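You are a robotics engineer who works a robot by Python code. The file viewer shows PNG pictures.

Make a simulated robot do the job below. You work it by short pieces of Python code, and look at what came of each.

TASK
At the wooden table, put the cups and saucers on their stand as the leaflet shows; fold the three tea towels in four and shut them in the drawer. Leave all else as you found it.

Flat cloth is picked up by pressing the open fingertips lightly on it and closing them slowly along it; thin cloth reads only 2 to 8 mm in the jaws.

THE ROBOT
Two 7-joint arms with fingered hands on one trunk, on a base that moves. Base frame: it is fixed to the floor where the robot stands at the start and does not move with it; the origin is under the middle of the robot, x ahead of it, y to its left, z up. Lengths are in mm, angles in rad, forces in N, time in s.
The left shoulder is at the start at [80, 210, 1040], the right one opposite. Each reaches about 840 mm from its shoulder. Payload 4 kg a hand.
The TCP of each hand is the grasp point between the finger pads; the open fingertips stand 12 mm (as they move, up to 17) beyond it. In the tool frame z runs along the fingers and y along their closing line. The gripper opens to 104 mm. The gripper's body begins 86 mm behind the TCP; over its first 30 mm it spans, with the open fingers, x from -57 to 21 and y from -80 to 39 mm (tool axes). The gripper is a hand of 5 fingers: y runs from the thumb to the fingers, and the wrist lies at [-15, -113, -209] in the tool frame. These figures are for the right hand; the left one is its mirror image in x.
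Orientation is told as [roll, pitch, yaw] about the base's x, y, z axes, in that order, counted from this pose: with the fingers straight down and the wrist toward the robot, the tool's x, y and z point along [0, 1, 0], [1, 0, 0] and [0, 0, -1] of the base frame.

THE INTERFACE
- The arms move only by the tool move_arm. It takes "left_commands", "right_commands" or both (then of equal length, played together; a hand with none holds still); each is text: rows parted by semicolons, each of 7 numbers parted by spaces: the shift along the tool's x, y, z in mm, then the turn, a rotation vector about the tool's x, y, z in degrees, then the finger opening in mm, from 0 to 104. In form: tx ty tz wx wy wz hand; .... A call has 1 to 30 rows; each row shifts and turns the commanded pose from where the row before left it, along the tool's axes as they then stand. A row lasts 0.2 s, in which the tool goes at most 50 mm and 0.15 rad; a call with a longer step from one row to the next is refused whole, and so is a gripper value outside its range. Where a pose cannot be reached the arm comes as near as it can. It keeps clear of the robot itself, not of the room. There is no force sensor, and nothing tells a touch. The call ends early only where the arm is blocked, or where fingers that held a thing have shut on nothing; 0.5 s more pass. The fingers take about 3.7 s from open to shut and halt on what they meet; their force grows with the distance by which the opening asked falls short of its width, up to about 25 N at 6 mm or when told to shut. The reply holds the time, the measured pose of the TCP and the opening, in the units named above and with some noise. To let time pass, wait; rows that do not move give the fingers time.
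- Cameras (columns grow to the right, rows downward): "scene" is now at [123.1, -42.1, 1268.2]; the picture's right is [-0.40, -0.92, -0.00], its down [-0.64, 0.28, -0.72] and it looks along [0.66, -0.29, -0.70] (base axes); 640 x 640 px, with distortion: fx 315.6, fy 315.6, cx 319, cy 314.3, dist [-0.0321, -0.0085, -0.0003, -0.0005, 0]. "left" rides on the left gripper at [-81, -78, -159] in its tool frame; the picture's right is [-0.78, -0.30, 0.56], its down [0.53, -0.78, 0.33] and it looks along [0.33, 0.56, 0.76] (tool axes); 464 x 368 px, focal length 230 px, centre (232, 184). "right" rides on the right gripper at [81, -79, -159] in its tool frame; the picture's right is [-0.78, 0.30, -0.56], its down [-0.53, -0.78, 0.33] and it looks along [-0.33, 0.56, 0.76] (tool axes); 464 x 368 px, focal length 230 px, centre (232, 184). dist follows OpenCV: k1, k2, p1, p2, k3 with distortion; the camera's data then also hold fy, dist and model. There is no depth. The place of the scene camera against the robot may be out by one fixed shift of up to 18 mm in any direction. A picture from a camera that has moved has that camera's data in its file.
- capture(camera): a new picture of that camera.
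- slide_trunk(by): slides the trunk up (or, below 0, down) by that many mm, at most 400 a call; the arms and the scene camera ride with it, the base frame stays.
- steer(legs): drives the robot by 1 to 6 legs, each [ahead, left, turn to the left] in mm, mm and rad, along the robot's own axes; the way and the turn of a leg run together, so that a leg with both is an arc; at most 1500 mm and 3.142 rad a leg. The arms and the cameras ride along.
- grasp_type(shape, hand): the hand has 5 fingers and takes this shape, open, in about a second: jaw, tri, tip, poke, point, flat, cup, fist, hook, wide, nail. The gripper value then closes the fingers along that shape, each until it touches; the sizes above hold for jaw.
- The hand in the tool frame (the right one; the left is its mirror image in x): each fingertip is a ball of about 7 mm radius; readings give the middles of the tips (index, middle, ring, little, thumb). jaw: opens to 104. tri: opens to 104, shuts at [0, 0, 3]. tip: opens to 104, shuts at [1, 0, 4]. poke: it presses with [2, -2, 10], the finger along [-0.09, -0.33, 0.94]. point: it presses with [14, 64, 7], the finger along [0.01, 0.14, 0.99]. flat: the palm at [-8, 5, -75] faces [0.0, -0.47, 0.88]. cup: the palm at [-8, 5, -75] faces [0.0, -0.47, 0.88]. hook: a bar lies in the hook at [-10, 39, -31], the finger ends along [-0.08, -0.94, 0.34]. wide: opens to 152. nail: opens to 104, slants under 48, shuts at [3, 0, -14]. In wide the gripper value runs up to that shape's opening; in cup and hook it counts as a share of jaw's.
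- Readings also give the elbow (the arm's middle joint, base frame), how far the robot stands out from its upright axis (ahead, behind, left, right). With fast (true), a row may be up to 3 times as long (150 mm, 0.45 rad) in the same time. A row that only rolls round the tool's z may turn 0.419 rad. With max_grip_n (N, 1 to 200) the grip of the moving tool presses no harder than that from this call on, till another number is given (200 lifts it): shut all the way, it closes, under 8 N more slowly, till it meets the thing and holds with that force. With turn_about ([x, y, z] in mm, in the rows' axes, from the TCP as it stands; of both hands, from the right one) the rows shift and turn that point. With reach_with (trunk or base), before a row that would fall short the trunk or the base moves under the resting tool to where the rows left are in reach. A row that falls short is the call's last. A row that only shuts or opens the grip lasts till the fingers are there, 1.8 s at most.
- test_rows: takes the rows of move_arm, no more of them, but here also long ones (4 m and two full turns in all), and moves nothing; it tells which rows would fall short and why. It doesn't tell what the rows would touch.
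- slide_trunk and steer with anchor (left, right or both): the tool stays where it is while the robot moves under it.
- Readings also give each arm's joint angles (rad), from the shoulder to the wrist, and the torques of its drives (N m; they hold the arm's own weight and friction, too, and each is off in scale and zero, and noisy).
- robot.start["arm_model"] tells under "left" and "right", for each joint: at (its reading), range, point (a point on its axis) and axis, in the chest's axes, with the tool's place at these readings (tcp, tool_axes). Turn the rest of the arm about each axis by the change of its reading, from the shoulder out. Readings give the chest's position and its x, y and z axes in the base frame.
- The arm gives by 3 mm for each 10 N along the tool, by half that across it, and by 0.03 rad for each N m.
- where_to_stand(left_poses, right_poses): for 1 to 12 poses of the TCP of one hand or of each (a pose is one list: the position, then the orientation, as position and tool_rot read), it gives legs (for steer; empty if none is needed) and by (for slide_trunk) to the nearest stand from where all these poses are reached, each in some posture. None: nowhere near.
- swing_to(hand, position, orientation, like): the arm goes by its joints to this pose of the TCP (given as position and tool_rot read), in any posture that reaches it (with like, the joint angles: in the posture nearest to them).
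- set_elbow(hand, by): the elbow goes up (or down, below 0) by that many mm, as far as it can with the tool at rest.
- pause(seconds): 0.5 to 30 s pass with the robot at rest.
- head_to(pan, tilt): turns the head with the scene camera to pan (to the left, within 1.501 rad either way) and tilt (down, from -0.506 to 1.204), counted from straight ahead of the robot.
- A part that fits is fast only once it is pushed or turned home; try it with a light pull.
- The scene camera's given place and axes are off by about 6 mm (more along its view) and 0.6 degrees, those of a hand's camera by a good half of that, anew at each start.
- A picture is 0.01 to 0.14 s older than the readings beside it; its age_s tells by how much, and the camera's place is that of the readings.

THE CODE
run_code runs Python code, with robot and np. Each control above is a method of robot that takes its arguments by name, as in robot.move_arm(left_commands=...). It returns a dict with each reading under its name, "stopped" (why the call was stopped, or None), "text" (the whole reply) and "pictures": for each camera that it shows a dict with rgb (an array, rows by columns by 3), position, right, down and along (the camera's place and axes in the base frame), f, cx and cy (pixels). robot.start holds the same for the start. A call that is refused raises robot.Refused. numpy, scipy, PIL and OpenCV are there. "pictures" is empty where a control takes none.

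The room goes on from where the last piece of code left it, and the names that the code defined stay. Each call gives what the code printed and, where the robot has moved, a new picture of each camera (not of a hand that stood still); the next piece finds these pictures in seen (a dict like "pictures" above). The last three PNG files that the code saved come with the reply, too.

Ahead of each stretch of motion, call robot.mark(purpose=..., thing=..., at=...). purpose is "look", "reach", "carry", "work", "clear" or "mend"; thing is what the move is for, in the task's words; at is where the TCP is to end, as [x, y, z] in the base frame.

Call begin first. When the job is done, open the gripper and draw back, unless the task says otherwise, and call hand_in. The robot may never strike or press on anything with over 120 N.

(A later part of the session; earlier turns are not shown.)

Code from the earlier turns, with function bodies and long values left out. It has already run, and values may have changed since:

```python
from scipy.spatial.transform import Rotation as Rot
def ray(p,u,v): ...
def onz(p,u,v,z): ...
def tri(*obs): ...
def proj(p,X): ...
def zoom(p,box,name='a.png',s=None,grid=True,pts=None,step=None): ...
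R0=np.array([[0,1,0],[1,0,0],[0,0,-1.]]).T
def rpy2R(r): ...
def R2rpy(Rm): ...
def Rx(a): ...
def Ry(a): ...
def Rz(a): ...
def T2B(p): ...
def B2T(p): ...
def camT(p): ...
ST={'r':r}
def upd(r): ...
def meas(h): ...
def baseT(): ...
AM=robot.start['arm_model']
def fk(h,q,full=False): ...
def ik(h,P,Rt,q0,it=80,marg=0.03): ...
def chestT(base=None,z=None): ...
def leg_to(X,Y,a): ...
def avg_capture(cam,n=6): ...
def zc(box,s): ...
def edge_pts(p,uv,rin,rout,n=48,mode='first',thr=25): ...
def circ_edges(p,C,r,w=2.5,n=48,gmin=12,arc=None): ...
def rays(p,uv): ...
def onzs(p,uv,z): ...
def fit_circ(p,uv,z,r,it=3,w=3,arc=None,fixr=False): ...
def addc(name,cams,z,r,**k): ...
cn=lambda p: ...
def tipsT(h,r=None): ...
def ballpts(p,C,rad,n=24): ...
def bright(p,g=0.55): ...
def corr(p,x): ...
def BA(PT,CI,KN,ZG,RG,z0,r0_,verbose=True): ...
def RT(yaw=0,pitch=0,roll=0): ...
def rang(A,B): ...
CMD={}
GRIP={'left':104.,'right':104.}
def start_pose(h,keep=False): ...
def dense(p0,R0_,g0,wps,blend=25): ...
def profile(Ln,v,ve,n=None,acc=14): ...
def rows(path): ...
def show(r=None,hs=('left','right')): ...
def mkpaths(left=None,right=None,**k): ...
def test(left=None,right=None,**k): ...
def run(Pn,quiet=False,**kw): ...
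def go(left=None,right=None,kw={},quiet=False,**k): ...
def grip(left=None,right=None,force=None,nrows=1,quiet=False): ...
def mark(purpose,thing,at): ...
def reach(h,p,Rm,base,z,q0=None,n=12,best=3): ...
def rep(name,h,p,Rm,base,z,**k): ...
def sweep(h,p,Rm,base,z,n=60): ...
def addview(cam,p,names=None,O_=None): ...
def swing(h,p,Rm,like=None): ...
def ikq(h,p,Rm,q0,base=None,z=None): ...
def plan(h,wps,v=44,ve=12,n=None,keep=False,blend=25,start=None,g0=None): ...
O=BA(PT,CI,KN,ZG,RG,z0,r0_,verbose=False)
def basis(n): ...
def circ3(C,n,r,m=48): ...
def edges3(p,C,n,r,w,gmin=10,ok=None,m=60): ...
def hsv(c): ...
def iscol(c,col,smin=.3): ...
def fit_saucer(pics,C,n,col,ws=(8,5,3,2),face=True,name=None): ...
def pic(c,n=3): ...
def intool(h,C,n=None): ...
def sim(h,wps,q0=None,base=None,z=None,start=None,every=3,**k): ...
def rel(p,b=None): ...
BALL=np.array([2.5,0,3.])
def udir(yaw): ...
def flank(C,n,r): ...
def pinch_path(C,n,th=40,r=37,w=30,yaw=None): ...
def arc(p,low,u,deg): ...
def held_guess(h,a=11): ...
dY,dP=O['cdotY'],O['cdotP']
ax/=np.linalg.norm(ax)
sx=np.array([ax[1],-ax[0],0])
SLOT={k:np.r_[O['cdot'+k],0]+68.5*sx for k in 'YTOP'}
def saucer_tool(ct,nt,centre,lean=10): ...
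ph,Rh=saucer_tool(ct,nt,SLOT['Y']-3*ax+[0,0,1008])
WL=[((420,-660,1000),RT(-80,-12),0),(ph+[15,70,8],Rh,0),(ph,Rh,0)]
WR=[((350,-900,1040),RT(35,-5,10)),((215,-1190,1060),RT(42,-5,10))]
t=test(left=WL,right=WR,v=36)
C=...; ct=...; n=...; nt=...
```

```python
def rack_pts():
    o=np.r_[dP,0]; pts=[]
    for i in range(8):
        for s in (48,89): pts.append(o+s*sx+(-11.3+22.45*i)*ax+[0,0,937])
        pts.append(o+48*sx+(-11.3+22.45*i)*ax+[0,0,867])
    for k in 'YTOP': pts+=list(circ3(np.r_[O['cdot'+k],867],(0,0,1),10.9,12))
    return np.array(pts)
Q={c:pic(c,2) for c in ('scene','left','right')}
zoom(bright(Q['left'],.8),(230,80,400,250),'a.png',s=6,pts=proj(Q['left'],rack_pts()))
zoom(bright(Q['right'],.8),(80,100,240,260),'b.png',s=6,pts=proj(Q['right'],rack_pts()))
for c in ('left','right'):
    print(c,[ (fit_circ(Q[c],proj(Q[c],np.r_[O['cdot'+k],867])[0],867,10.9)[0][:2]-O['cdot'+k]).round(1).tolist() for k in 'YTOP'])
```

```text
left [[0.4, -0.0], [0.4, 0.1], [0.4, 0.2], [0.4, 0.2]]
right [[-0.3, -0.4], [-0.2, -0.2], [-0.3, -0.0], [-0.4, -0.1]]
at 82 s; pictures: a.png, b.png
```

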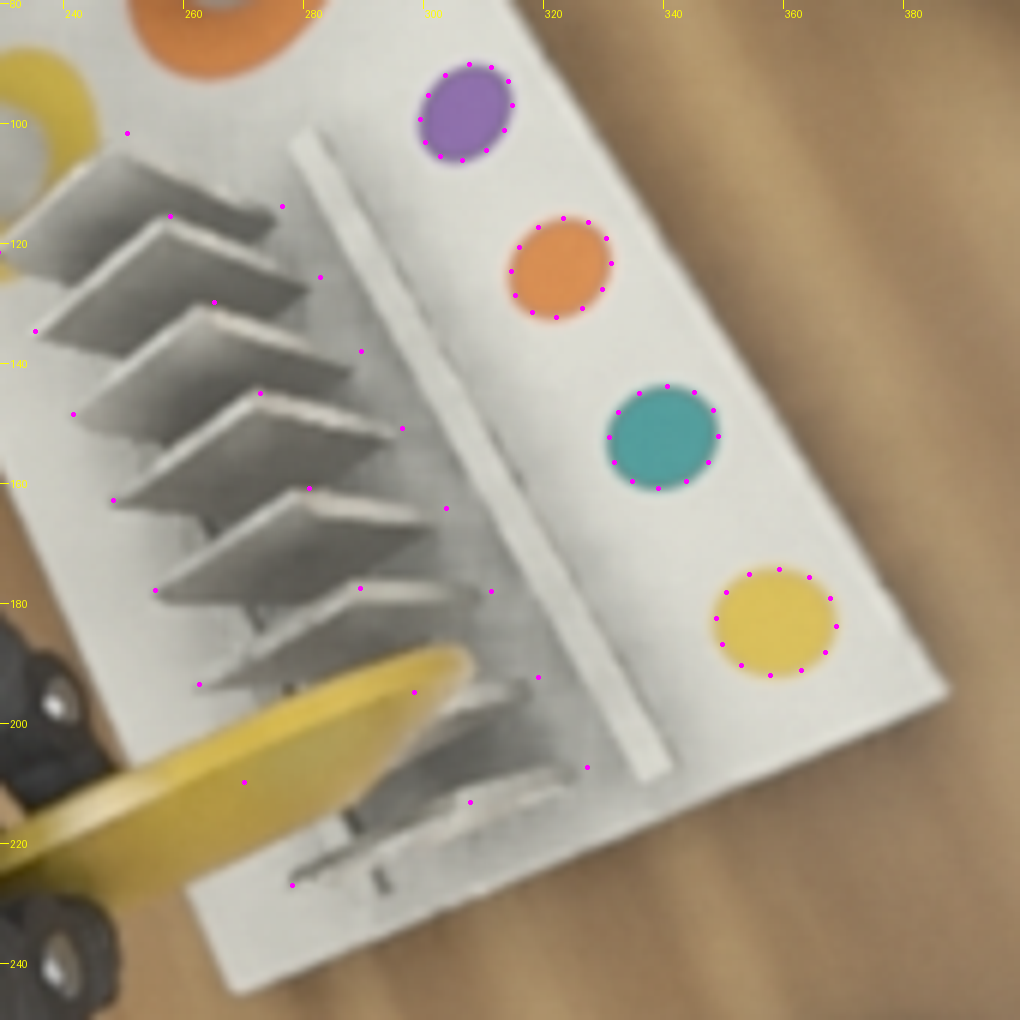

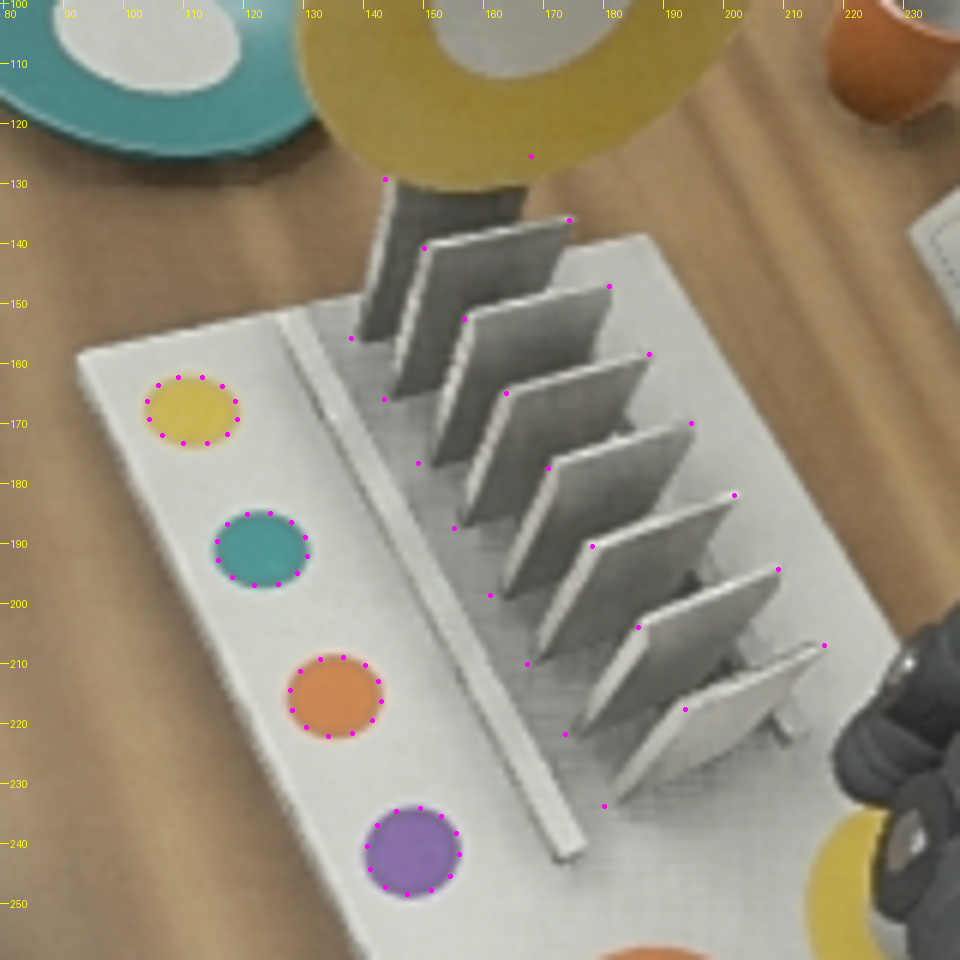

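```python
SLOT={k:np.r_[O['cdot'+k],0]+69*sx for k in 'YTOP'}
ct=np.array([-2.6,17.3,36]); nt=np.array([-.076,.946,-.315]); nt/=np.linalg.norm(nt)
def slot_path(k,ct,nt,lean=10):
    return [(*saucer_tool(ct,nt,SLOT[k]+o*ax+[0,0,z],lean),0) for o,z in ((-3,996),(-3,972),(-5.2,950),(-5.2,924))]
W=slot_path('Y',ct,nt); mark('carry','yellow saucer',W[-1][0])
go(left=W,v=14,ve=5,blend=6)
p,Rm=meas('left')
C,n=fit_saucer([pic('scene',2),pic('right',2),pic('left',2)],p+Rm@ct,Rm@nt,'Y',ws=(4,3,2),name='ab')
print(intool('left',C,n),'slot off',(C-SLOT['Y'])@sx,(C-SLOT['Y'])@ax,'n',n@sx,n[2])
```

```text
t 84.1 stopped: None base [-194.701, -757.273, 0.009] chest z 1194.6
  left [ 253.3 -995.4  963.2] rpy [ 13.8  17.2 -77.2] w 0.8 tri elbow [ 162. -658. 1169.] q [-0.46, 1.5, -1.41, 0.92, 1.21, -1.3, -0.08] err [0.7 0.3 0.1] 0.3
saucer [ 261.  -999.6  924. ] [0.09, -0.996, 0.006] pts [33, 22, 0, 17] res 0.32
(array([-2.1, 17.1, 36.2]), array([-0.1,  0.9, -0.3])) slot off 1.2078308354862788 -4.476887272353815 n 0.01801767549067859 0.005862549526685328
at 84 s; pictures: scene, left, a.png, b.png
```

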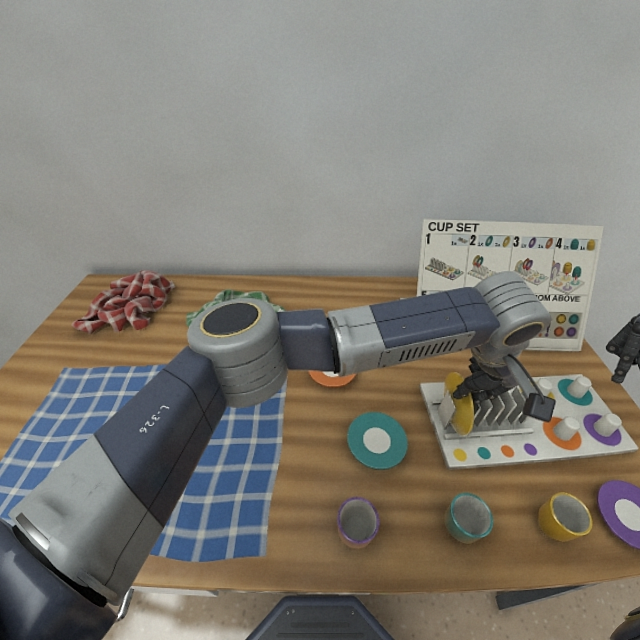

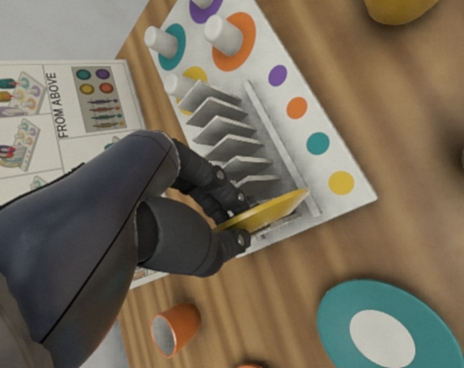

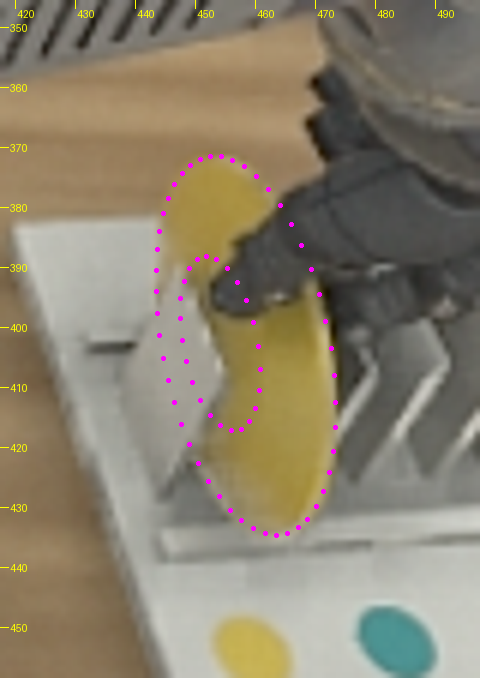

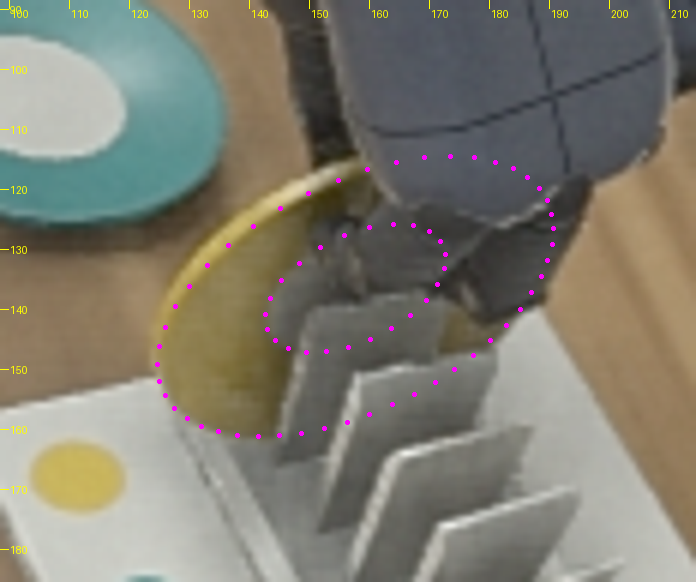

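```python
mark('clear','yellow saucer',meas('left')[0]+[0,0,60])
grip(left=22,nrows=2,quiet=True)
p0,Rm0=meas('left')
def tip_plan(c,yaw,Rq):
    u=udir(yaw); pt=np.array([c[0],c[1],0])+42*u
    return pt,(np.array([c[0],c[1],925])-100*u,RT(yaw,-38),30)
cT=O['csTrim']; Rq=RT(15,-15,0); pt,pre=tip_plan(cT,-85,Rq)
WL=[(p0+[0,0,55],Rm0,22),(p0+[-10,130,75],RT(-80,-5),30),pre]
WR=[((150,-1100,1040),RT(25,-10,5)),(pt+[-45,-10,960],Rq),(pt+[0,0,890]-Rq@BALL,Rq),(pt+[0,0,876]-Rq@BALL,Rq)]
sim('left',WL); sim('right',WR); t=test(left=WL,right=WR)
```

```text
2 [ 252. -972. 1022.] q [-0.35, 1.56, -1.33, 1.04, 1.28, -1.35, -0.09] el [ 171. -626. 1188.] m 0.60 
   5 [ 242. -864. 1033.] q [0.21, 1.32, -1.18, 1.56, 1.42, -1.21, -0.17] el [ 159. -463. 1114.] m 0.80 
   8 [ 223. -792.  962.] q [0.72, 0.81, -1.27, 1.76, 1.54, -1.04, -0.75] el [  28. -390.  982.] m 0.81 
   11 [ 214. -755.  925.] q [0.97, 0.56, -1.33, 1.68, 1.72, -1.14, -1.19] el [ -48. -405.  938.] m 0.87 
   2 [  171. -1128.  1046.] q [1.66, 1.02, -0.89, 1.86, 1.65, -1.67, -0.43] el [ -150. -1212.  1028.] m 0.21 
   5 [  163. -1021.  1007.] q [1.77, 0.72, -1.14, 2.34, 1.24, -1.54, -0.11] el [ -168. -1150.   965.] m 0.10 
   8 [ 182. -914.  959.] q [1.76, 0.39, -1.85, 2.48, 0.35, -1.41, 0.16] el [ -155. -1078.   920.] m 0.09 
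   11 [ 223. -900.  889.] q [1.82, 0.43, -2.1, 2.23, 0.2, -1.09, 0.25] el [ -163. -1092.   928.] m 0.05 
   12 [ 226. -900.  879.] q [1.83, 0.44, -2.13, 2.2, 0.19, -1.05, 0.26] el [ -165. -1095.   929.] m 0.03 
13 rows: every row is in reach
left fingertips at the last pose, as now bent (base frame): [[684.0, -741.0, 934.0], [702.0, -745.0, 933.0], [727.0, -692.0, 965.0], [739.0, -689.0, 970.0], [698.0, -714.0, 911.0]]
right fingertips at the last pose, as now bent (base frame): [[670.0, -866.0, 876.0], [653.0, -878.0, 923.0], [649.0, -894.0, 930.0], [645.0, -906.0, 935.0], [656.0, -863.0, 918.0]]
at 86 s; pictures: scene, left
```

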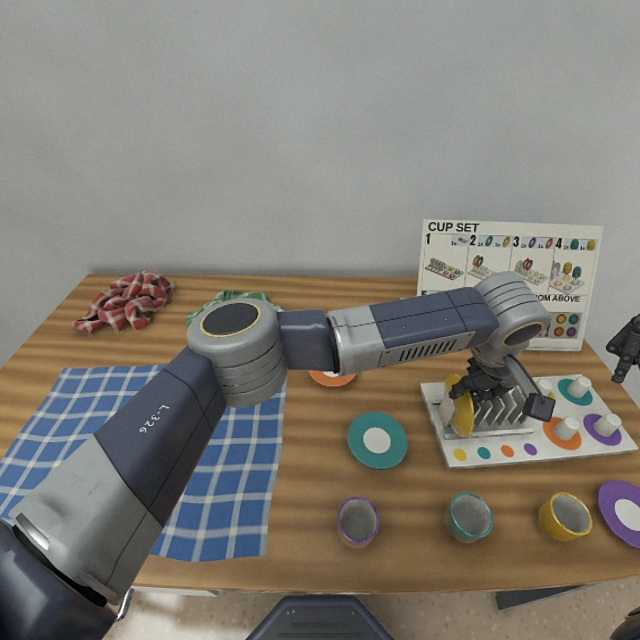

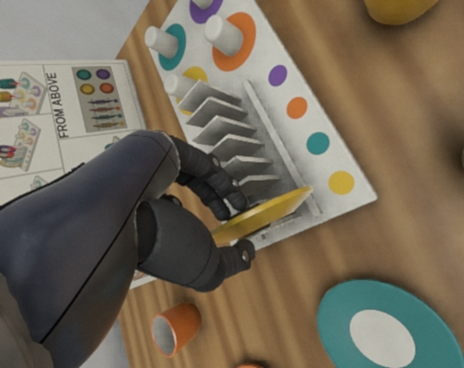

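```python
upd(robot.slide_trunk(by=95)); CMD.clear()
p0,Rm0=meas('left')
WL=[(p0+[-10,130,0],RT(-80,-5),30),pre]
WR=[((170,-1080,1090),RT(25,-10,5)),(pt+[-45,-5,970],Rq),(pt+[0,0,890]-Rq@BALL,Rq),(pt+[0,0,876]-Rq@BALL,Rq)]
q=sim('left',WL); print(ikq('left',(218,-817,880),RT(-85,-40),q)); sim('right',WR); t=test(left=WL,right=WR)
```

```text
2 [ 248. -927. 1058.] q [-0.08, 1.37, -1.35, 1.32, 1.24, -1.18, -0.07] el [ 175. -546. 1225.] m 0.80 
   5 [ 235. -836. 1022.] q [0.46, 1.0, -1.37, 1.64, 1.36, -0.96, -0.44] el [  97. -414. 1125.] m 0.93 
   8 [ 219. -773.  947.] q [0.94, 0.59, -1.5, 1.54, 1.71, -0.98, -1.28] el [ -37. -399. 1039.] m 0.93 
   10 [ 214. -755.  925.] q [1.04, 0.5, -1.5, 1.44, 1.82, -1.08, -1.52] el [ -63. -411. 1025.] m 0.83 
(array([ 0.8,  0.4, -1.4,  1.2,  1.9, -1. , -1.7]), np.float64(0.005579814495862524), np.float64(1.3379964974673039e-05), array([ -42.3, -444.9, 1015.7]))
   2 [  188. -1122.  1115.] q [1.63, 0.98, -0.95, 1.83, 1.59, -1.63, -0.48] el [ -142. -1206.  1113.] m 0.24 
   5 [  174. -1014.  1046.] q [1.83, 0.31, -1.24, 2.29, 0.94, -1.63, -0.42] el [ -153. -1043.  1002.] m 0.04 
   8 [ 183. -909.  971.] q [1.41, -0.8, -0.86, 2.31, 0.23, -1.27, -1.15] el [-166. -746. 1090.] m 0.25 
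   11 [ 223. -900.  890.] q [1.45, -0.73, -0.84, 1.99, 0.32, -1.03, -1.24] el [-157. -758. 1075.] m 0.42 
   12 [ 226. -900.  879.] q [1.45, -0.72, -0.83, 1.95, 0.34, -1.0, -1.26] el [-156. -761. 1073.] m 0.42 
13 rows: every row is in reach
left fingertips at the last pose, as now bent (base frame): [[684.0, -741.0, 934.0], [702.0, -745.0, 934.0], [727.0, -692.0, 965.0], [739.0, -690.0, 970.0], [698.0, -714.0, 912.0]]
right fingertips at the last pose, as now bent (base frame): [[671.0, -866.0, 876.0], [654.0, -878.0, 924.0], [649.0, -894.0, 931.0], [645.0, -906.0, 936.0], [656.0, -863.0, 918.0]]
at 87 s; pictures: scene, right, left
```

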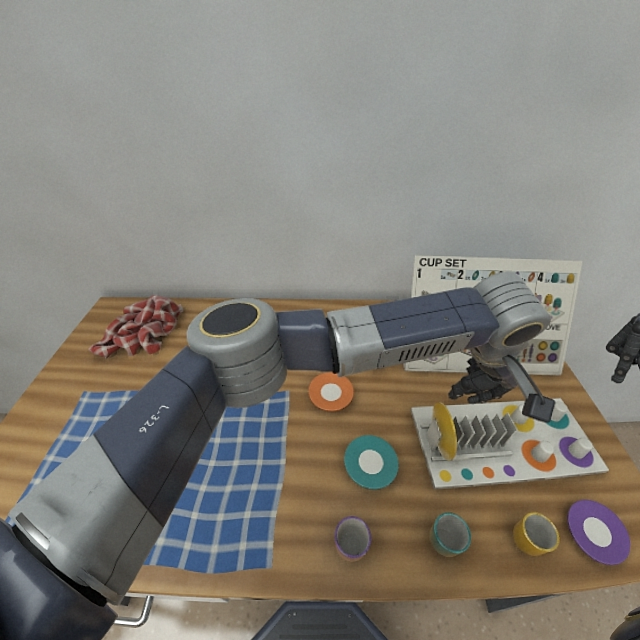

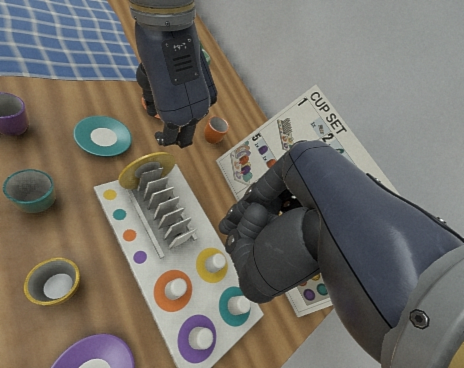

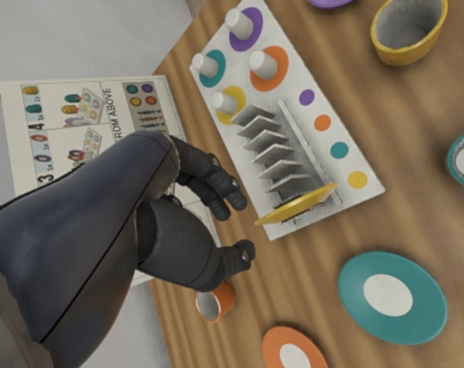

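```python
Rq=RT(20,-6,0)
WR=[((275,-1060,1110),RT(35,-3,5)),(pt+[25,-10,1020],RT(25,-3,0)),(pt+[0,0,900]-Rq@BALL,Rq),(pt+[0,0,876]-Rq@BALL,Rq)]
sim('right',WR,every=2); t=test(left=WL,right=WR)
```

```text
1 [  232. -1156.  1143.] q [1.4, 1.2, -0.9, 1.46, 1.69, -1.71, -0.63] el [  -82. -1238.  1170.] m 0.30 
   3 [  264. -1085.  1119.] q [1.32, 1.13, -1.0, 1.66, 1.53, -1.54, -0.4] el [  -63. -1227.  1153.] m 0.47 
   5 [  268. -1013.  1082.] q [1.27, 1.03, -1.15, 1.88, 1.29, -1.41, -0.14] el [  -56. -1212.  1129.] m 0.59 
   7 [ 257. -942. 1041.] q [1.2, 0.91, -1.34, 2.05, 0.93, -1.34, 0.17] el [  -46. -1189.  1102.] m 0.52 
   9 [ 242. -904.  979.] q [1.26, 0.71, -1.62, 2.08, 0.56, -1.23, 0.3] el [  -72. -1158.  1064.] m 0.48 
   11 [ 229. -900.  911.] q [1.54, 0.58, -1.98, 2.01, 0.34, -1.01, 0.3] el [ -126. -1137.  1044.] m 0.33 
   13 [ 227. -899.  879.] q [1.61, 0.57, -2.09, 1.94, 0.28, -0.89, 0.32] el [ -137. -1135.  1043.] m 0.26 
14 rows: every row is in reach
left fingertips at the last pose, as now bent (base frame): [[684.0, -741.0, 934.0], [702.0, -745.0, 934.0], [727.0, -692.0, 965.0], [739.0, -690.0, 970.0], [698.0, -714.0, 912.0]]
right fingertips at the last pose, as now bent (base frame): [[671.0, -866.0, 876.0], [662.0, -878.0, 926.0], [660.0, -895.0, 933.0], [658.0, -907.0, 939.0], [663.0, -863.0, 920.0]]
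at 87 s; pictures: scene
```

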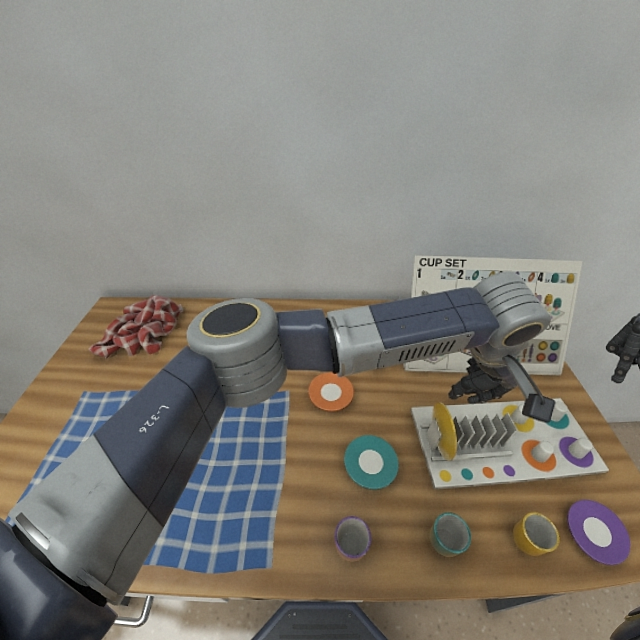

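```python
NAME={'Y':'yellow','T':'teal','O':'orange','P':'purple'}
def tip_and_enter(col,c,yaw,pt,Rq,th=40):
    u=udir(yaw)
    mark('work','tip the %s saucer'%NAME[col],pt+[0,0,865])
    go(right=[(pt+[0,0,861.5]-Rq@BALL,Rq)],v=6,ve=4)
    Q={k:pic(k,2) for k in ('scene','left','right')}
    C,n=fit_saucer(list(Q.values()),np.array([c[0],c[1],870])+4*u,np.array([0,0,1.])+.3*u,col,ws=(8,5,3,2))
    tilt=np.degrees(np.arccos(n[2])); y2=np.degrees(np.arctan2(n[1],n[0])); zz=circ3(C,n,55.9)[:,2]
    print('tilt',tilt,'dir',y2,'z',zz.min(),zz.max())
    if tilt<13 or abs(y2-yaw)>15: print('CHECK'); return C,n,None
    W,y2=pinch_path(C,n,th=th); print('thumb z',(W[-1][0]+W[-1][1]@[0,-22,2.5])[2])
    mark('reach','%s saucer'%NAME[col],W[-1][0])
    t=test(left=W,v=22,ve=7,blend=12)
    if 'every row' not in t['text']: return C,n,None
    go(left=W,v=22,ve=7,blend=12)
    Q={k:pic(k,2) for k in ('scene','left','right')}
    C,n=fit_saucer(list(Q.values()),C,n,col,ws=(4,3,2),name='abc'); print(intool('left',flank(C,n,37)))
    return C,n,y2
mark('reach','teal saucer',pt+[0,0,879])
r=go(left=WL,right=WR)
if not r['stopped']: C,n,yaw=tip_and_enter('T',cT,-85,pt,Rq)
```

```text
t 91.3 stopped: None base [-194.701, -757.273, 0.009] chest z 1289.4
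  left [ 213.7 -754.9  925.2] rpy [ -0.1 -38.  -85.1] w 30.8 tri elbow [ -67. -417. 1023.] q [1.05, 0.48, -1.49, 1.45, 1.79, -1.11, -1.51] err [0.1 0.5 0.2] 0.2
  right [ 226.5 -899.1  879.2] rpy [-0.3 -6.  20.6] w 0.0 poke elbow [ -126. -1152.  1053.] q [1.58, 0.63, -2.12, 1.96, 0.25, -0.88, 0.4] err [-0.1  0.3  0.2] 0.7
t 92.2 stopped: None base [-194.701, -757.273, 0.009] chest z 1289.5
  right [ 227.2 -899.6  867. ] rpy [ 0.3 -6.3 19.5] w 0.0 poke elbow [ -130. -1149.  1051.] q [1.61, 0.62, -2.15, 1.92, 0.22, -0.84, 0.42] err [ 0.6 -0.2  2.5] 0.6
saucer [ 222.9 -860.7  873.3] [0.067, -0.333, 0.941] pts [46, 60, 0, 20, 49, 60] res 0.23
tilt 19.832073320339937 dir -78.66439034887955 z 854.3090174253111 892.2385718616672
thumb z 866.889805290085
5 rows: every row is in reach
left fingertips at the last pose, as now bent (base frame): [[670.0, -811.0, 895.0], [688.0, -813.0, 894.0], [708.0, -753.0, 921.0], [719.0, -749.0, 925.0], [681.0, -777.0, 866.0]]
t 93.6 stopped: None base [-194.701, -757.273, 0.009] chest z 1289.5
  left [ 215.4 -823.4  882.7] rpy [ -0.1 -40.  -78.3] w 30.8 tri elbow [ -78. -460. 1004.] q [0.92, 0.32, -1.48, 1.35, 1.75, -0.87, -1.61] err [ 0.1 -0.6 -0.2] 0.3
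saucer [ 223.3 -860.9  873.3] [0.072, -0.345, 0.936] pts [28, 42, 12, 31, 48] res 0.24
(array([0. , 0.3, 2.3]), None)
at 94 s; pictures: scene, right, left, a.png, b.png, c.png
```

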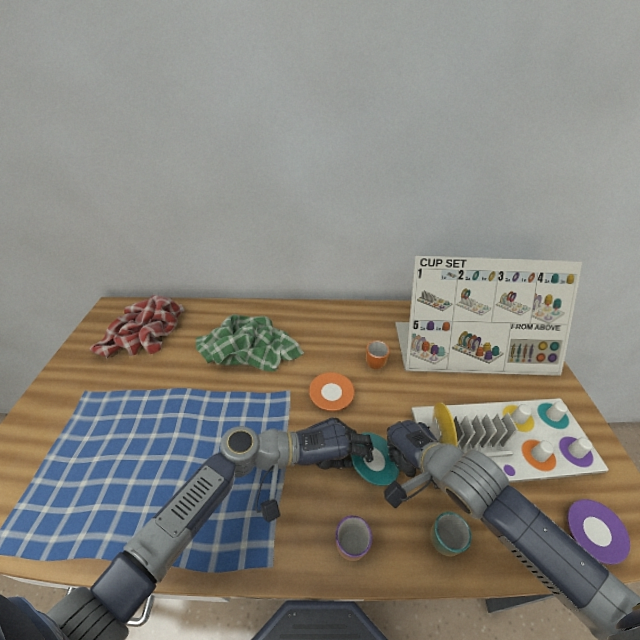

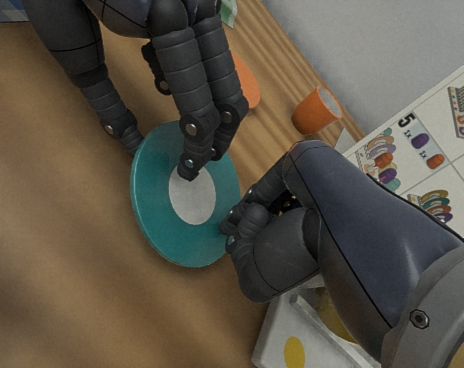

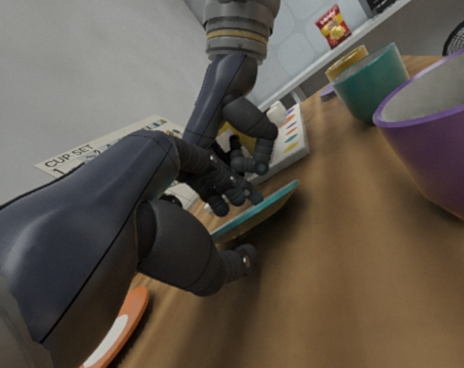

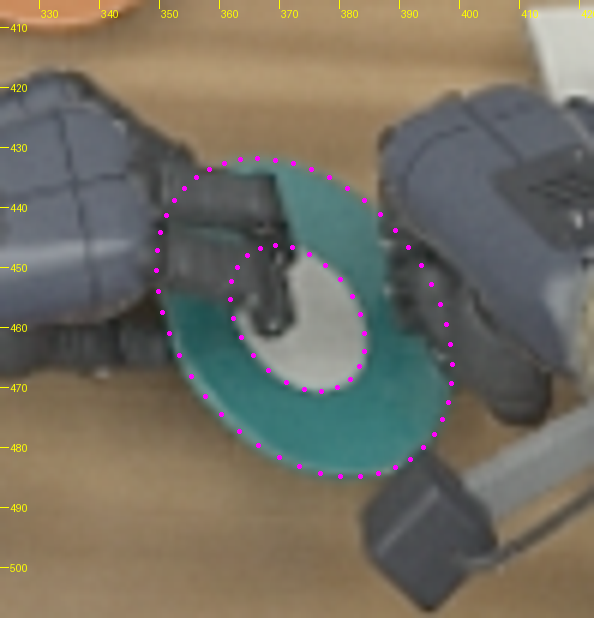

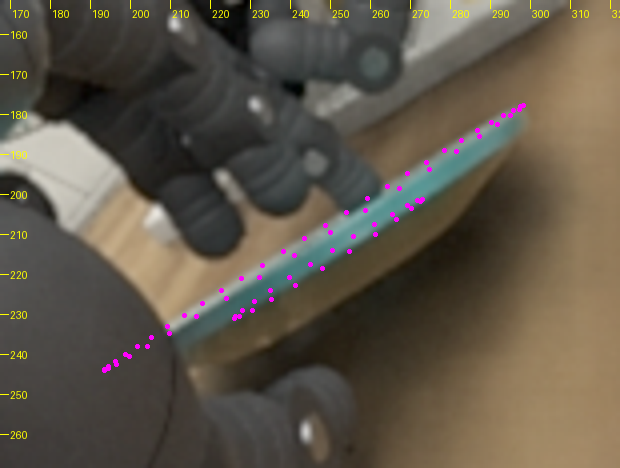

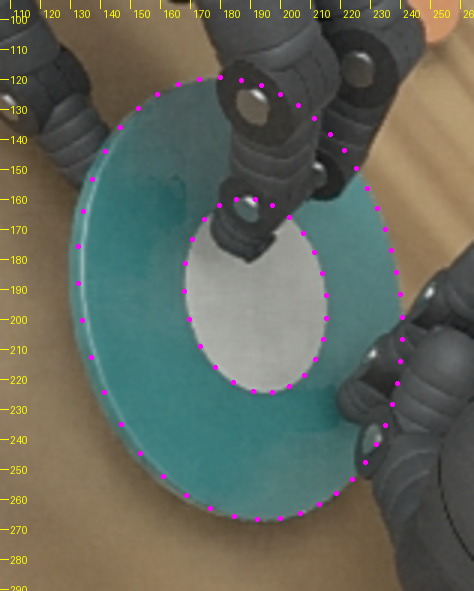

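```python
def seq(h,segs,wait=0,keep=False,start=None):
    st=start or start_pose(h,keep); g=GRIP[h]; P=[(st[0],st[1],None)]+[(st[0],st[1],g)]*wait
    for wps,k in segs:
        if isinstance(wps,int): P+=[(P[-1][0],P[-1][1],g if k is None else k)]*wps; g=P[-1][2]; continue
        Pn=plan(h,wps,start=P[-1][:2],g0=g,**k); P+=Pn[1:]; g=P[-1][2]
    return P
def pad(**Pn):
    n=max(len(p) for p in Pn.values()); return {h:p+[p[-1]]*(n-len(p)) for h,p in Pn.items()}
def testP(Pn):
    n=len(next(iter(Pn.values())))-1
    if n>30:
        ix=np.unique(np.round(np.linspace(0,n,31)).astype(int)); Pn={h:[p[i] for i in ix] for h,p in Pn.items()}
    t=robot.test_rows(**{h+'_commands':';'.join(rows(p)) for h,p in Pn.items()}); ok='every row is in reach' in t['text']
    print(n,'rows:',t['text'].split('\n')[0] if ok else t['text']); return ok
def simP(h,P,every=4,base=None,z=None):
    q=np.array(ST['r'][h+'_joint angles'],float); rg=np.array(AM[h]['range'])
    for i,(p,Rm,g) in enumerate(P[1:]):
        q,e1,e2,el=ikq(h,p,Rm,q,base,z)
        if i%every==every-1 or i==len(P)-2 or e1>2: print('  ',h[0],i,p.round(),'q',np.round(q,2).tolist(),'el',el.round(),'m %.2f'%min((q-rg[:,0]).min(),(rg[:,1]-q).min()),'ERR %.0f'%e1 if e1>2 else '')
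    return q
CT0,NT0=ct.copy(),nt.copy()
def lift_paths(col,C,n,yaw,th,via,WR,lean=10,zh=1050):
    u=udir(yaw); low=C-55.9*(np.array([0,0,1.])-n[2]*n)/np.sqrt(1-n[2]**2)-2*n; p0=meas('left')[0]
    ph,Rh=saucer_tool(CT0,NT0,SLOT[col]-3*ax+[0,0,zh],lean); ph2,_=saucer_tool(CT0,NT0,SLOT[col]-3*ax+[0,0,1012],lean)
    PL=seq('left',[([(arc(p0,low,u,10),RT(yaw,-th),0),(arc(p0,low,u,20),RT(yaw,-th),0)],dict(v=12,ve=12,blend=6)),
                   ([(arc(p0,low,u,24)+[0,0,30],RT(yaw,-th+10),0)]+via+[(ph+20*ax,Rh,0),(ph+[0,0,-5],Rh,0),(ph2,Rh,0)],dict(v=36,ve=10,blend=15))],wait=4)
    PR=seq('right',[(WR,dict(blend=15))])
    return pad(left=PL,right=PR)
def check_held(col,name='ab'):
    p,Rm=meas('left')
    C,n=fit_saucer([pic('right',2),pic('left',2),pic('scene',2)],p+Rm@CT0,Rm@NT0,col,ws=(8,5,3,2),name=name)
    ct,nt=intool('left',C,n); print(ct,np.round(nt,3).tolist(),'slot off %.1f %.1f'%((C-SLOT[col])@sx,(C-SLOT[col])@ax),'n %.3f %.3f'%(n@sx,n[2])); return ct,nt
grip(left=0,force=8,nrows=2)
pr=meas('right')[0]
WR=[(pr+[0,0,30],Rq),(pr+[20,-10,150],RT(25,-3,0)),((275,-1060,1090),RT(35,-3,5)),((235,-1230,1080),RT(42,-5,10))]
Pn=lift_paths('T',C,n,yaw,40,[((235,-900,1070),RT(-78,5,8),0)],WR)
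simP('left',Pn['left']); simP('right',Pn['right'])
for i in range(0,len(Pn['left']),2): print(i,Pn['left'][i][0].round(),Pn['right'][i][0].round())
ok=testP(Pn)
```

```text
t 96.1 stopped: None base [-194.701, -757.273, 0.009] chest z 1289.5
  left [ 215.2 -823.5  883. ] rpy [ -0.1 -40.1 -78.4] w 4.0 tri elbow [ -78. -460. 1004.] q [0.92, 0.32, -1.48, 1.35, 1.75, -0.87, -1.61] err [-0.1 -0.6  0.1] 0.3
   tips [[-9.2, 7.1, 3.9], [8.7, 7.2, 4.1], [24.8, -7.0, -60.7], [37.0, -8.3, -66.9], [1.0, -10.8, 2.8]]
   l 3 [ 215. -823.  883.] q [0.9, 0.33, -1.46, 1.34, 1.76, -0.86, -1.61] el [ -75. -458. 1005.] m 0.97 
   l 7 [ 219. -840.  920.] q [0.81, 0.42, -1.48, 1.46, 1.67, -0.77, -1.37] el [ -49. -442. 1015.] m 1.06 
   l 11 [ 226. -867.  997.] q [0.41, 0.91, -1.42, 1.67, 1.11, -0.85, -0.31] el [  88. -431. 1103.] m 0.89 
   l 15 [ 237. -914. 1072.] q [-0.06, 1.34, -1.29, 1.42, 1.15, -1.28, -0.01] el [ 173. -541. 1216.] m 0.73 
   l 19 [  256. -1036.  1078.] q [-0.65, 1.52, -1.31, 0.62, 1.18, -1.3, -0.21] el [ 133. -709. 1271.] m 0.58 
   l 21 [  256. -1038.  1051.] q [-0.66, 1.48, -1.33, 0.6, 1.16, -1.26, -0.2] el [ 131. -710. 1258.] m 0.57 
   r 3 [ 242. -908.  993.] q [1.23, 0.77, -1.57, 2.09, 0.63, -1.26, 0.31] el [  -62. -1168.  1075.] m 0.47 
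   r 7 [  272. -1043.  1082.] q [1.33, 1.09, -1.17, 1.78, 1.41, -1.37, -0.27] el [  -67. -1224.  1145.] m 0.54 
   r 11 [  243. -1197.  1082.] q [1.44, 1.18, -1.05, 1.28, 1.71, -1.62, -0.87] el [  -92. -1238.  1166.] m 0.39 
   r 15 [  235. -1230.  1080.] q [1.43, 1.21, -1.03, 1.13, 1.74, -1.68, -1.0] el [  -89. -1241.  1176.] m 0.33 
   r 19 [  235. -1230.  1080.] q [1.43, 1.21, -1.03, 1.13, 1.74, -1.68, -1.0] el [  -89. -1241.  1176.] m 0.33 
   r 21 [  235. -1230.  1080.] q [1.43, 1.21, -1.03, 1.13, 1.74, -1.68, -1.0] el [  -89. -1241.  1176.] m 0.33 
0 [ 215. -823.  883.] [ 226. -900.  868.]
2 [ 215. -823.  883.] [ 228. -901.  909.]
4 [ 215. -823.  883.] [ 242. -908.  993.]
6 [ 217. -833.  903.] [ 257. -965. 1044.]
8 [ 219. -840.  920.] [  272. -1043.  1082.]
10 [ 221. -848.  957.] [  259. -1126.  1086.]
12 [ 226. -867.  997.] [  243. -1197.  1082.]
14 [ 231. -885. 1038.] [  235. -1230.  1080.]
16 [ 237. -914. 1072.] [  235. -1230.  1080.]
18 [ 248. -981. 1083.] [  235. -1230.  1080.]
20 [  256. -1036.  1078.] [  235. -1230.  1080.]
22 [  256. -1038.  1051.] [  235. -1230.  1080.]
22 rows: every row is in reach
at 96 s; pictures: scene, left
```

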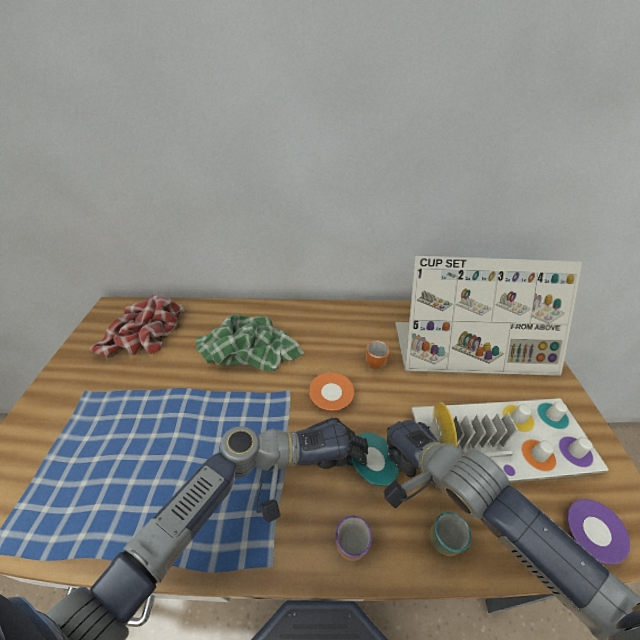

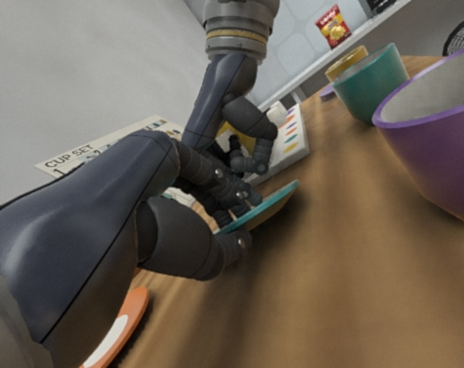

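```python
mark('carry','teal saucer',Pn['left'][-1][0])
r=run(Pn,max_grip_n=18)
if not r['stopped']: ct,nt=check_held('T')
```

```text
t 101.7 stopped: None base [-194.701, -757.273, 0.009] chest z 1288.9
  left [  255.4 -1038.   1050.4] rpy [ 14.   17.2 -77.1] w 1.6 tri elbow [ 136. -706. 1254.] q [-0.64, 1.47, -1.31, 0.67, 1.12, -1.28, -0.17] err [-0.3  0.4 -0.7] 0.4
  right [  236.2 -1228.7  1078.5] rpy [ 9.9 -4.7 42. ] w 0.0 poke elbow [  -89. -1242.  1169.] q [1.45, 1.19, -1.02, 1.18, 1.72, -1.69, -0.97] err [ 1.2  1.3 -1.5] 0.3
saucer [  261.9 -1040.   1010.3] [0.17, -0.985, -0.035] pts [33, 31, 9, 32] res 0.24
[-3.2 15.1 37.7] [0.01, 0.964, -0.267] slot off -0.7 0.2 n 0.099 -0.035
at 102 s; pictures: scene, right, left, a.png, b.png
```

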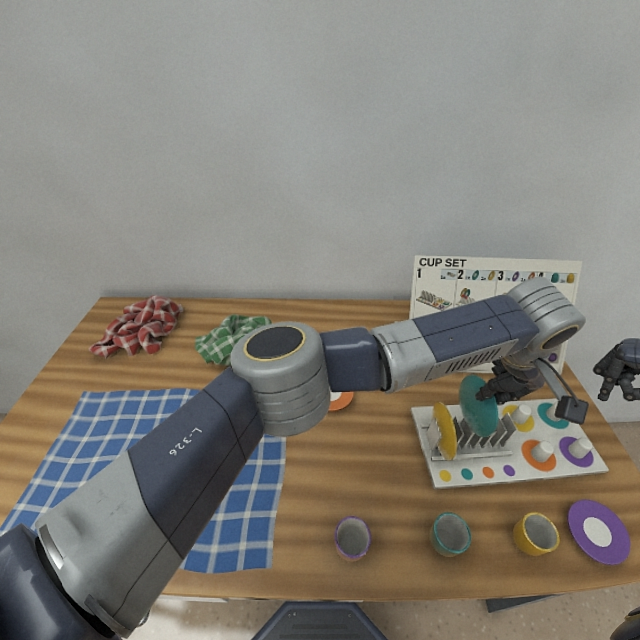

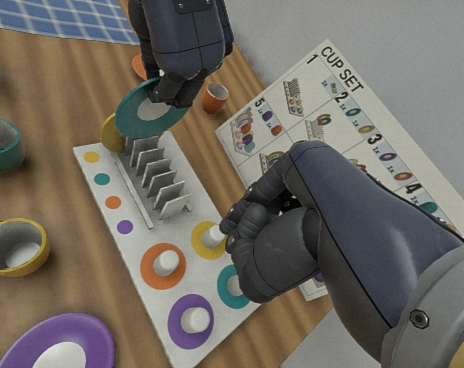

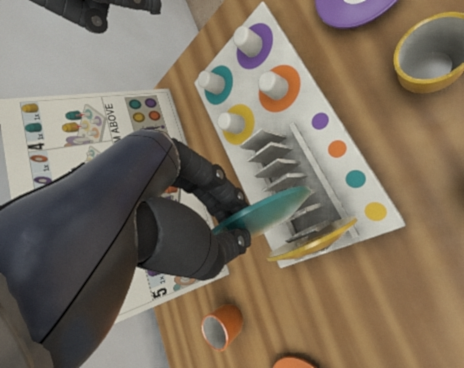

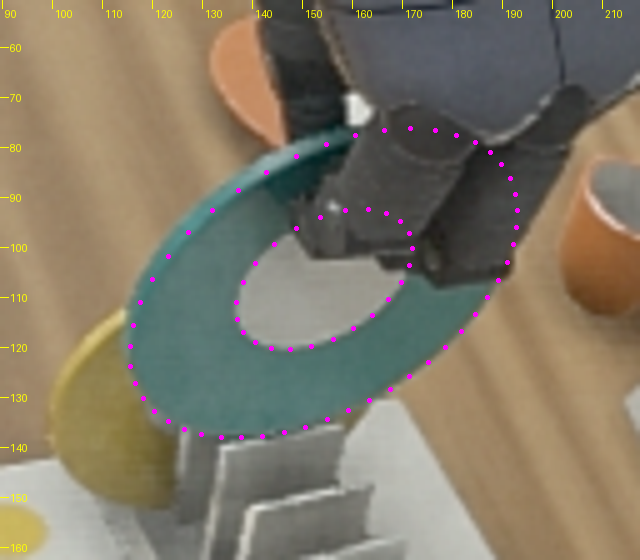

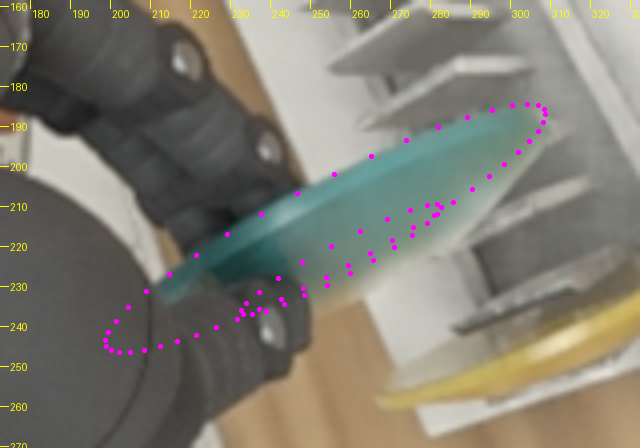

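```python
def insert(col,ct,nt,lean=10):
    W=slot_path(col,ct,nt,lean); mark('carry','%s saucer'%NAME[col],W[-1][0])
    t=test(left=W,v=14,ve=5,blend=6)
    if 'every row' not in t['text']: return False
    r=go(left=W,v=14,ve=5,blend=6)
    p,Rm=meas('left')
    C,n=fit_saucer([pic('scene',2),pic('right',2),pic('left',2)],p+Rm@ct,Rm@nt,col,ws=(4,3,2),name='a')
    print(intool('left',C,n),'slot off',(C-SLOT[col])@sx,(C-SLOT[col])@ax,'n',n@sx,n[2])
    return (not r['stopped']) and abs(C[2]-924)<3 and np.linalg.norm(p-CMD['left'][0])<2.5
if insert('T',ct,nt):
    mark('clear','teal saucer',meas('left')[0]+[0,0,55]); grip(left=20,nrows=2,quiet=True)
    p0,Rm0=meas('left'); cO=O['csOrim']; Rq=RT(20,-8,0); pt,pre=tip_plan(cO,-66,Rq)
    PL=seq('left',[([(p0+[0,0,52],Rm0,20)],dict(v=26,ve=20)),([(p0+[25,120,75],RT(-76,0),30),((345,-700,975),RT(-68,-32),30),pre],{})])
    PR=seq('right',[([((290,-1060,1080),RT(35,-3,5)),(pt+[-25,-50,1030],RT(25,-6,0)),(pt+[0,0,910]-Rq@BALL,Rq),(pt+[0,0,876]-Rq@BALL,Rq)],{})],wait=4)
    Pn=pad(left=PL,right=PR); simP('left',Pn['left']); simP('right',Pn['right'])
    for i in range(0,len(Pn['left']),2): print(i,Pn['left'][i][0].round(),Pn['right'][i][0].round())
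    ok=testP(Pn)
```

```text
9 rows: every row is in reach
left fingertips at the last pose, as now bent (base frame): [[654.0, -1019.0, 956.0], [669.0, -1022.0, 960.0], [667.0, -1030.0, 1031.0], [677.0, -1032.0, 1039.0], [664.0, -1006.0, 964.0]]
t 103.9 stopped: None base [-194.701, -757.273, 0.009] chest z 1290.1
  left [  256.3 -1041.9   963.5] rpy [ 14.9  15.2 -82.7] w 1.8 tri elbow [ 131. -699. 1210.] q [-0.64, 1.31, -1.35, 0.65, 1.09, -1.07, -0.27] err [ 0.6 -0.6 -0.4] 0.3
saucer [  266.6 -1043.1   924.8] [0.144, -0.989, -0.033] pts [12, 15, 0, 9] res 0.21
(array([ 0.3, 12.6, 38.1]), array([ 0.1,  1. , -0.2])) slot off 3.718443643325539 -3.2715252255294147 n 0.0727749665370984 -0.03251972226975466
   l 3 [  258. -1030.  1018.] q [-0.56, 1.38, -1.31, 0.73, 1.13, -1.16, -0.26] el [ 142. -683. 1229.] m 0.70 
   l 7 [ 289. -896. 1031.] q [0.08, 1.15, -1.21, 1.31, 1.22, -1.08, -0.25] el [ 150. -503. 1161.] m 0.92 
   l 11 [ 333. -743.  987.] q [0.67, 0.75, -1.17, 1.42, 1.5, -0.93, -0.94] el [  26. -406. 1065.] m 1.07 
   l 15 [ 353. -682.  925.] q [0.76, 0.57, -1.04, 1.14, 1.81, -1.01, -1.52] el [ -19. -426. 1032.] m 1.00 
   l 19 [ 353. -682.  925.] q [0.76, 0.57, -1.04, 1.14, 1.81, -1.01, -1.52] el [ -19. -426. 1032.] m 1.00 
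   r 3 [  236. -1229.  1078.] q [1.42, 1.2, -1.02, 1.14, 1.72, -1.68, -0.99] el [  -87. -1240.  1173.] m 0.33 
   r 7 [  274. -1111.  1080.] q [1.37, 1.11, -1.1, 1.55, 1.56, -1.46, -0.57] el [  -75. -1228.  1151.] m 0.50 
   r 11 [ 339. -959. 1054.] q [1.04, 1.08, -1.26, 1.71, 1.14, -1.19, 0.01] el [    5. -1199.  1145.] m 0.82 
   r 15 [ 397. -840.  976.] q [0.63, 0.98, -1.37, 1.5, 0.66, -0.99, 0.45] el [   75. -1125.  1121.] m 1.02 
   r 19 [ 411. -814.  879.] q [0.51, 0.83, -1.41, 1.25, 0.44, -0.76, 0.56] el [   69. -1088.  1087.] m 1.15 
0 [  256. -1042.   964.] [  236. -1229.  1078.]
2 [  256. -1042.   998.] [  236. -1229.  1078.]
4 [  258. -1030.  1018.] [  236. -1229.  1078.]
6 [ 271. -971. 1029.] [  248. -1190.  1079.]
8 [ 289. -896. 1031.] [  274. -1111.  1080.]
10 [ 311. -819. 1009.] [  303. -1033.  1073.]
12 [ 333. -743.  987.] [ 339. -959. 1054.]
14 [ 348. -693.  955.] [ 375. -884. 1036.]
16 [ 353. -682.  925.] [ 397. -840.  976.]
18 [ 353. -682.  925.] [ 410. -816.  911.]
20 [ 353. -682.  925.] [ 411. -814.  879.]
20 rows: every row is in reach
at 106 s; pictures: scene, left, a.png
```

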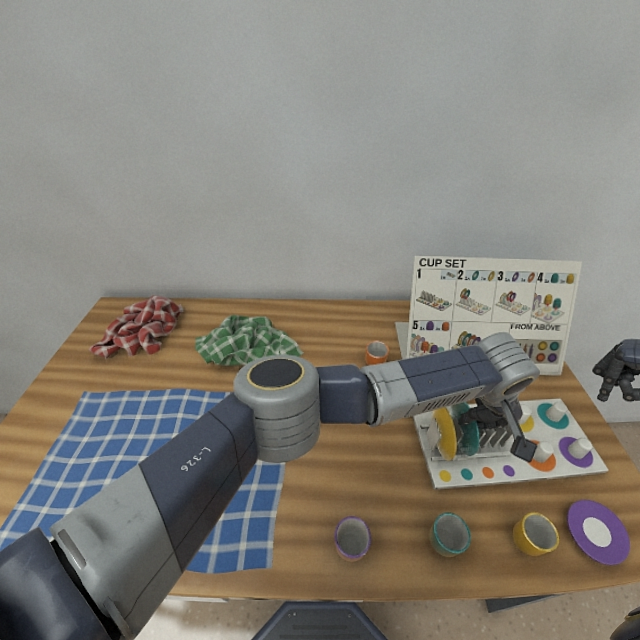

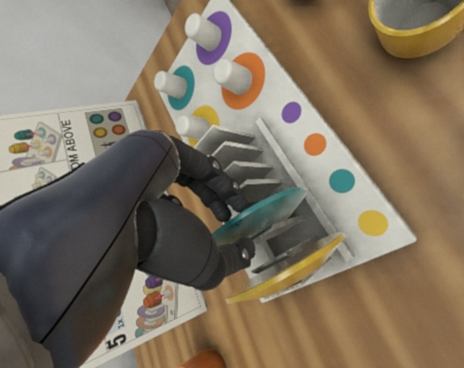

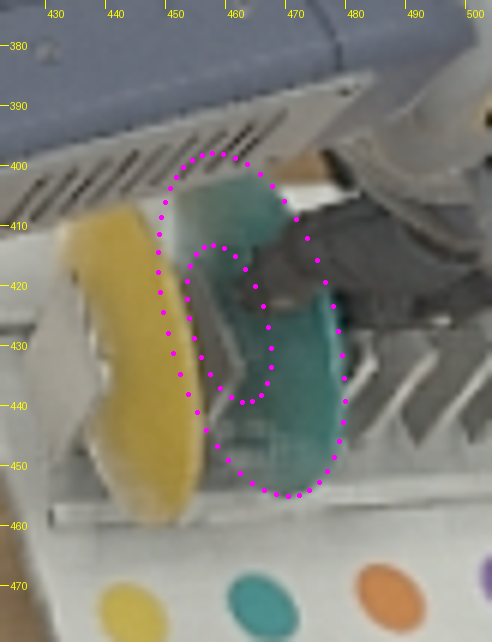

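```python
mark('reach','orange saucer',pt+[0,0,879])
r=run(Pn)
if not r['stopped']: C,n,yaw=tip_and_enter('O',cO,-66,pt,Rq)
```

```text
t 110.8 stopped: None base [-194.701, -757.273, 0.009] chest z 1290.1
  left [ 353.6 -682.5  924.1] rpy [ -0.2 -37.9 -65.9] w 28.8 tri elbow [ -21. -429. 1031.] q [0.76, 0.56, -1.03, 1.15, 1.79, -1.02, -1.52] err [ 1.  -0.3 -0.9] 0.2
  right [ 410.2 -813.9  878.7] rpy [-0.1 -7.8 20. ] w 0.0 poke elbow [   67. -1089.  1081.] q [0.53, 0.81, -1.4, 1.29, 0.4, -0.79, 0.56] err [-0.6  0.5 -0.3] 0.2
t 111.8 stopped: None base [-194.701, -757.273, 0.009] chest z 1290.2
  right [ 411.3 -815.4  867.1] rpy [-0.2 -8.  20. ] w 0.0 poke elbow [   66. -1086.  1077.] q [0.52, 0.79, -1.4, 1.25, 0.39, -0.75, 0.56] err [ 0.5 -1.   2.6] 0.2
saucer [ 395.7 -779.   872.4] [0.126, -0.302, 0.945] pts [42, 26, 46, 0, 42, 56] res 0.27
tilt 19.127712126749678 dir -67.38404215612006 z 854.0397667649344 890.6673232419886
thumb z 865.5181705686942
5 rows: every row is in reach
left fingertips at the last pose, as now bent (base frame): [[854.0, -779.0, 893.0], [872.0, -776.0, 893.0], [879.0, -714.0, 920.0], [891.0, -708.0, 924.0], [858.0, -743.0, 865.0]]
t 113.2 stopped: None base [-194.701, -757.273, 0.009] chest z 1290.1
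  left [ 381.1 -742.9  882. ] rpy [  0.1 -40.1 -67.2] w 28.8 tri elbow [  22. -463. 1036.] q [0.43, 0.61, -0.9, 0.85, 1.98, -0.93, -1.76] err [0.3 0.3 0.4] 0.3
saucer [ 395.9 -778.8  871.7] [0.131, -0.29, 0.948] pts [34, 13, 25, 32, 40] res 0.26
(array([-1.3, -1. ,  4.1]), None)
at 113 s; pictures: scene, right, left, a.png, b.png, c.png
```

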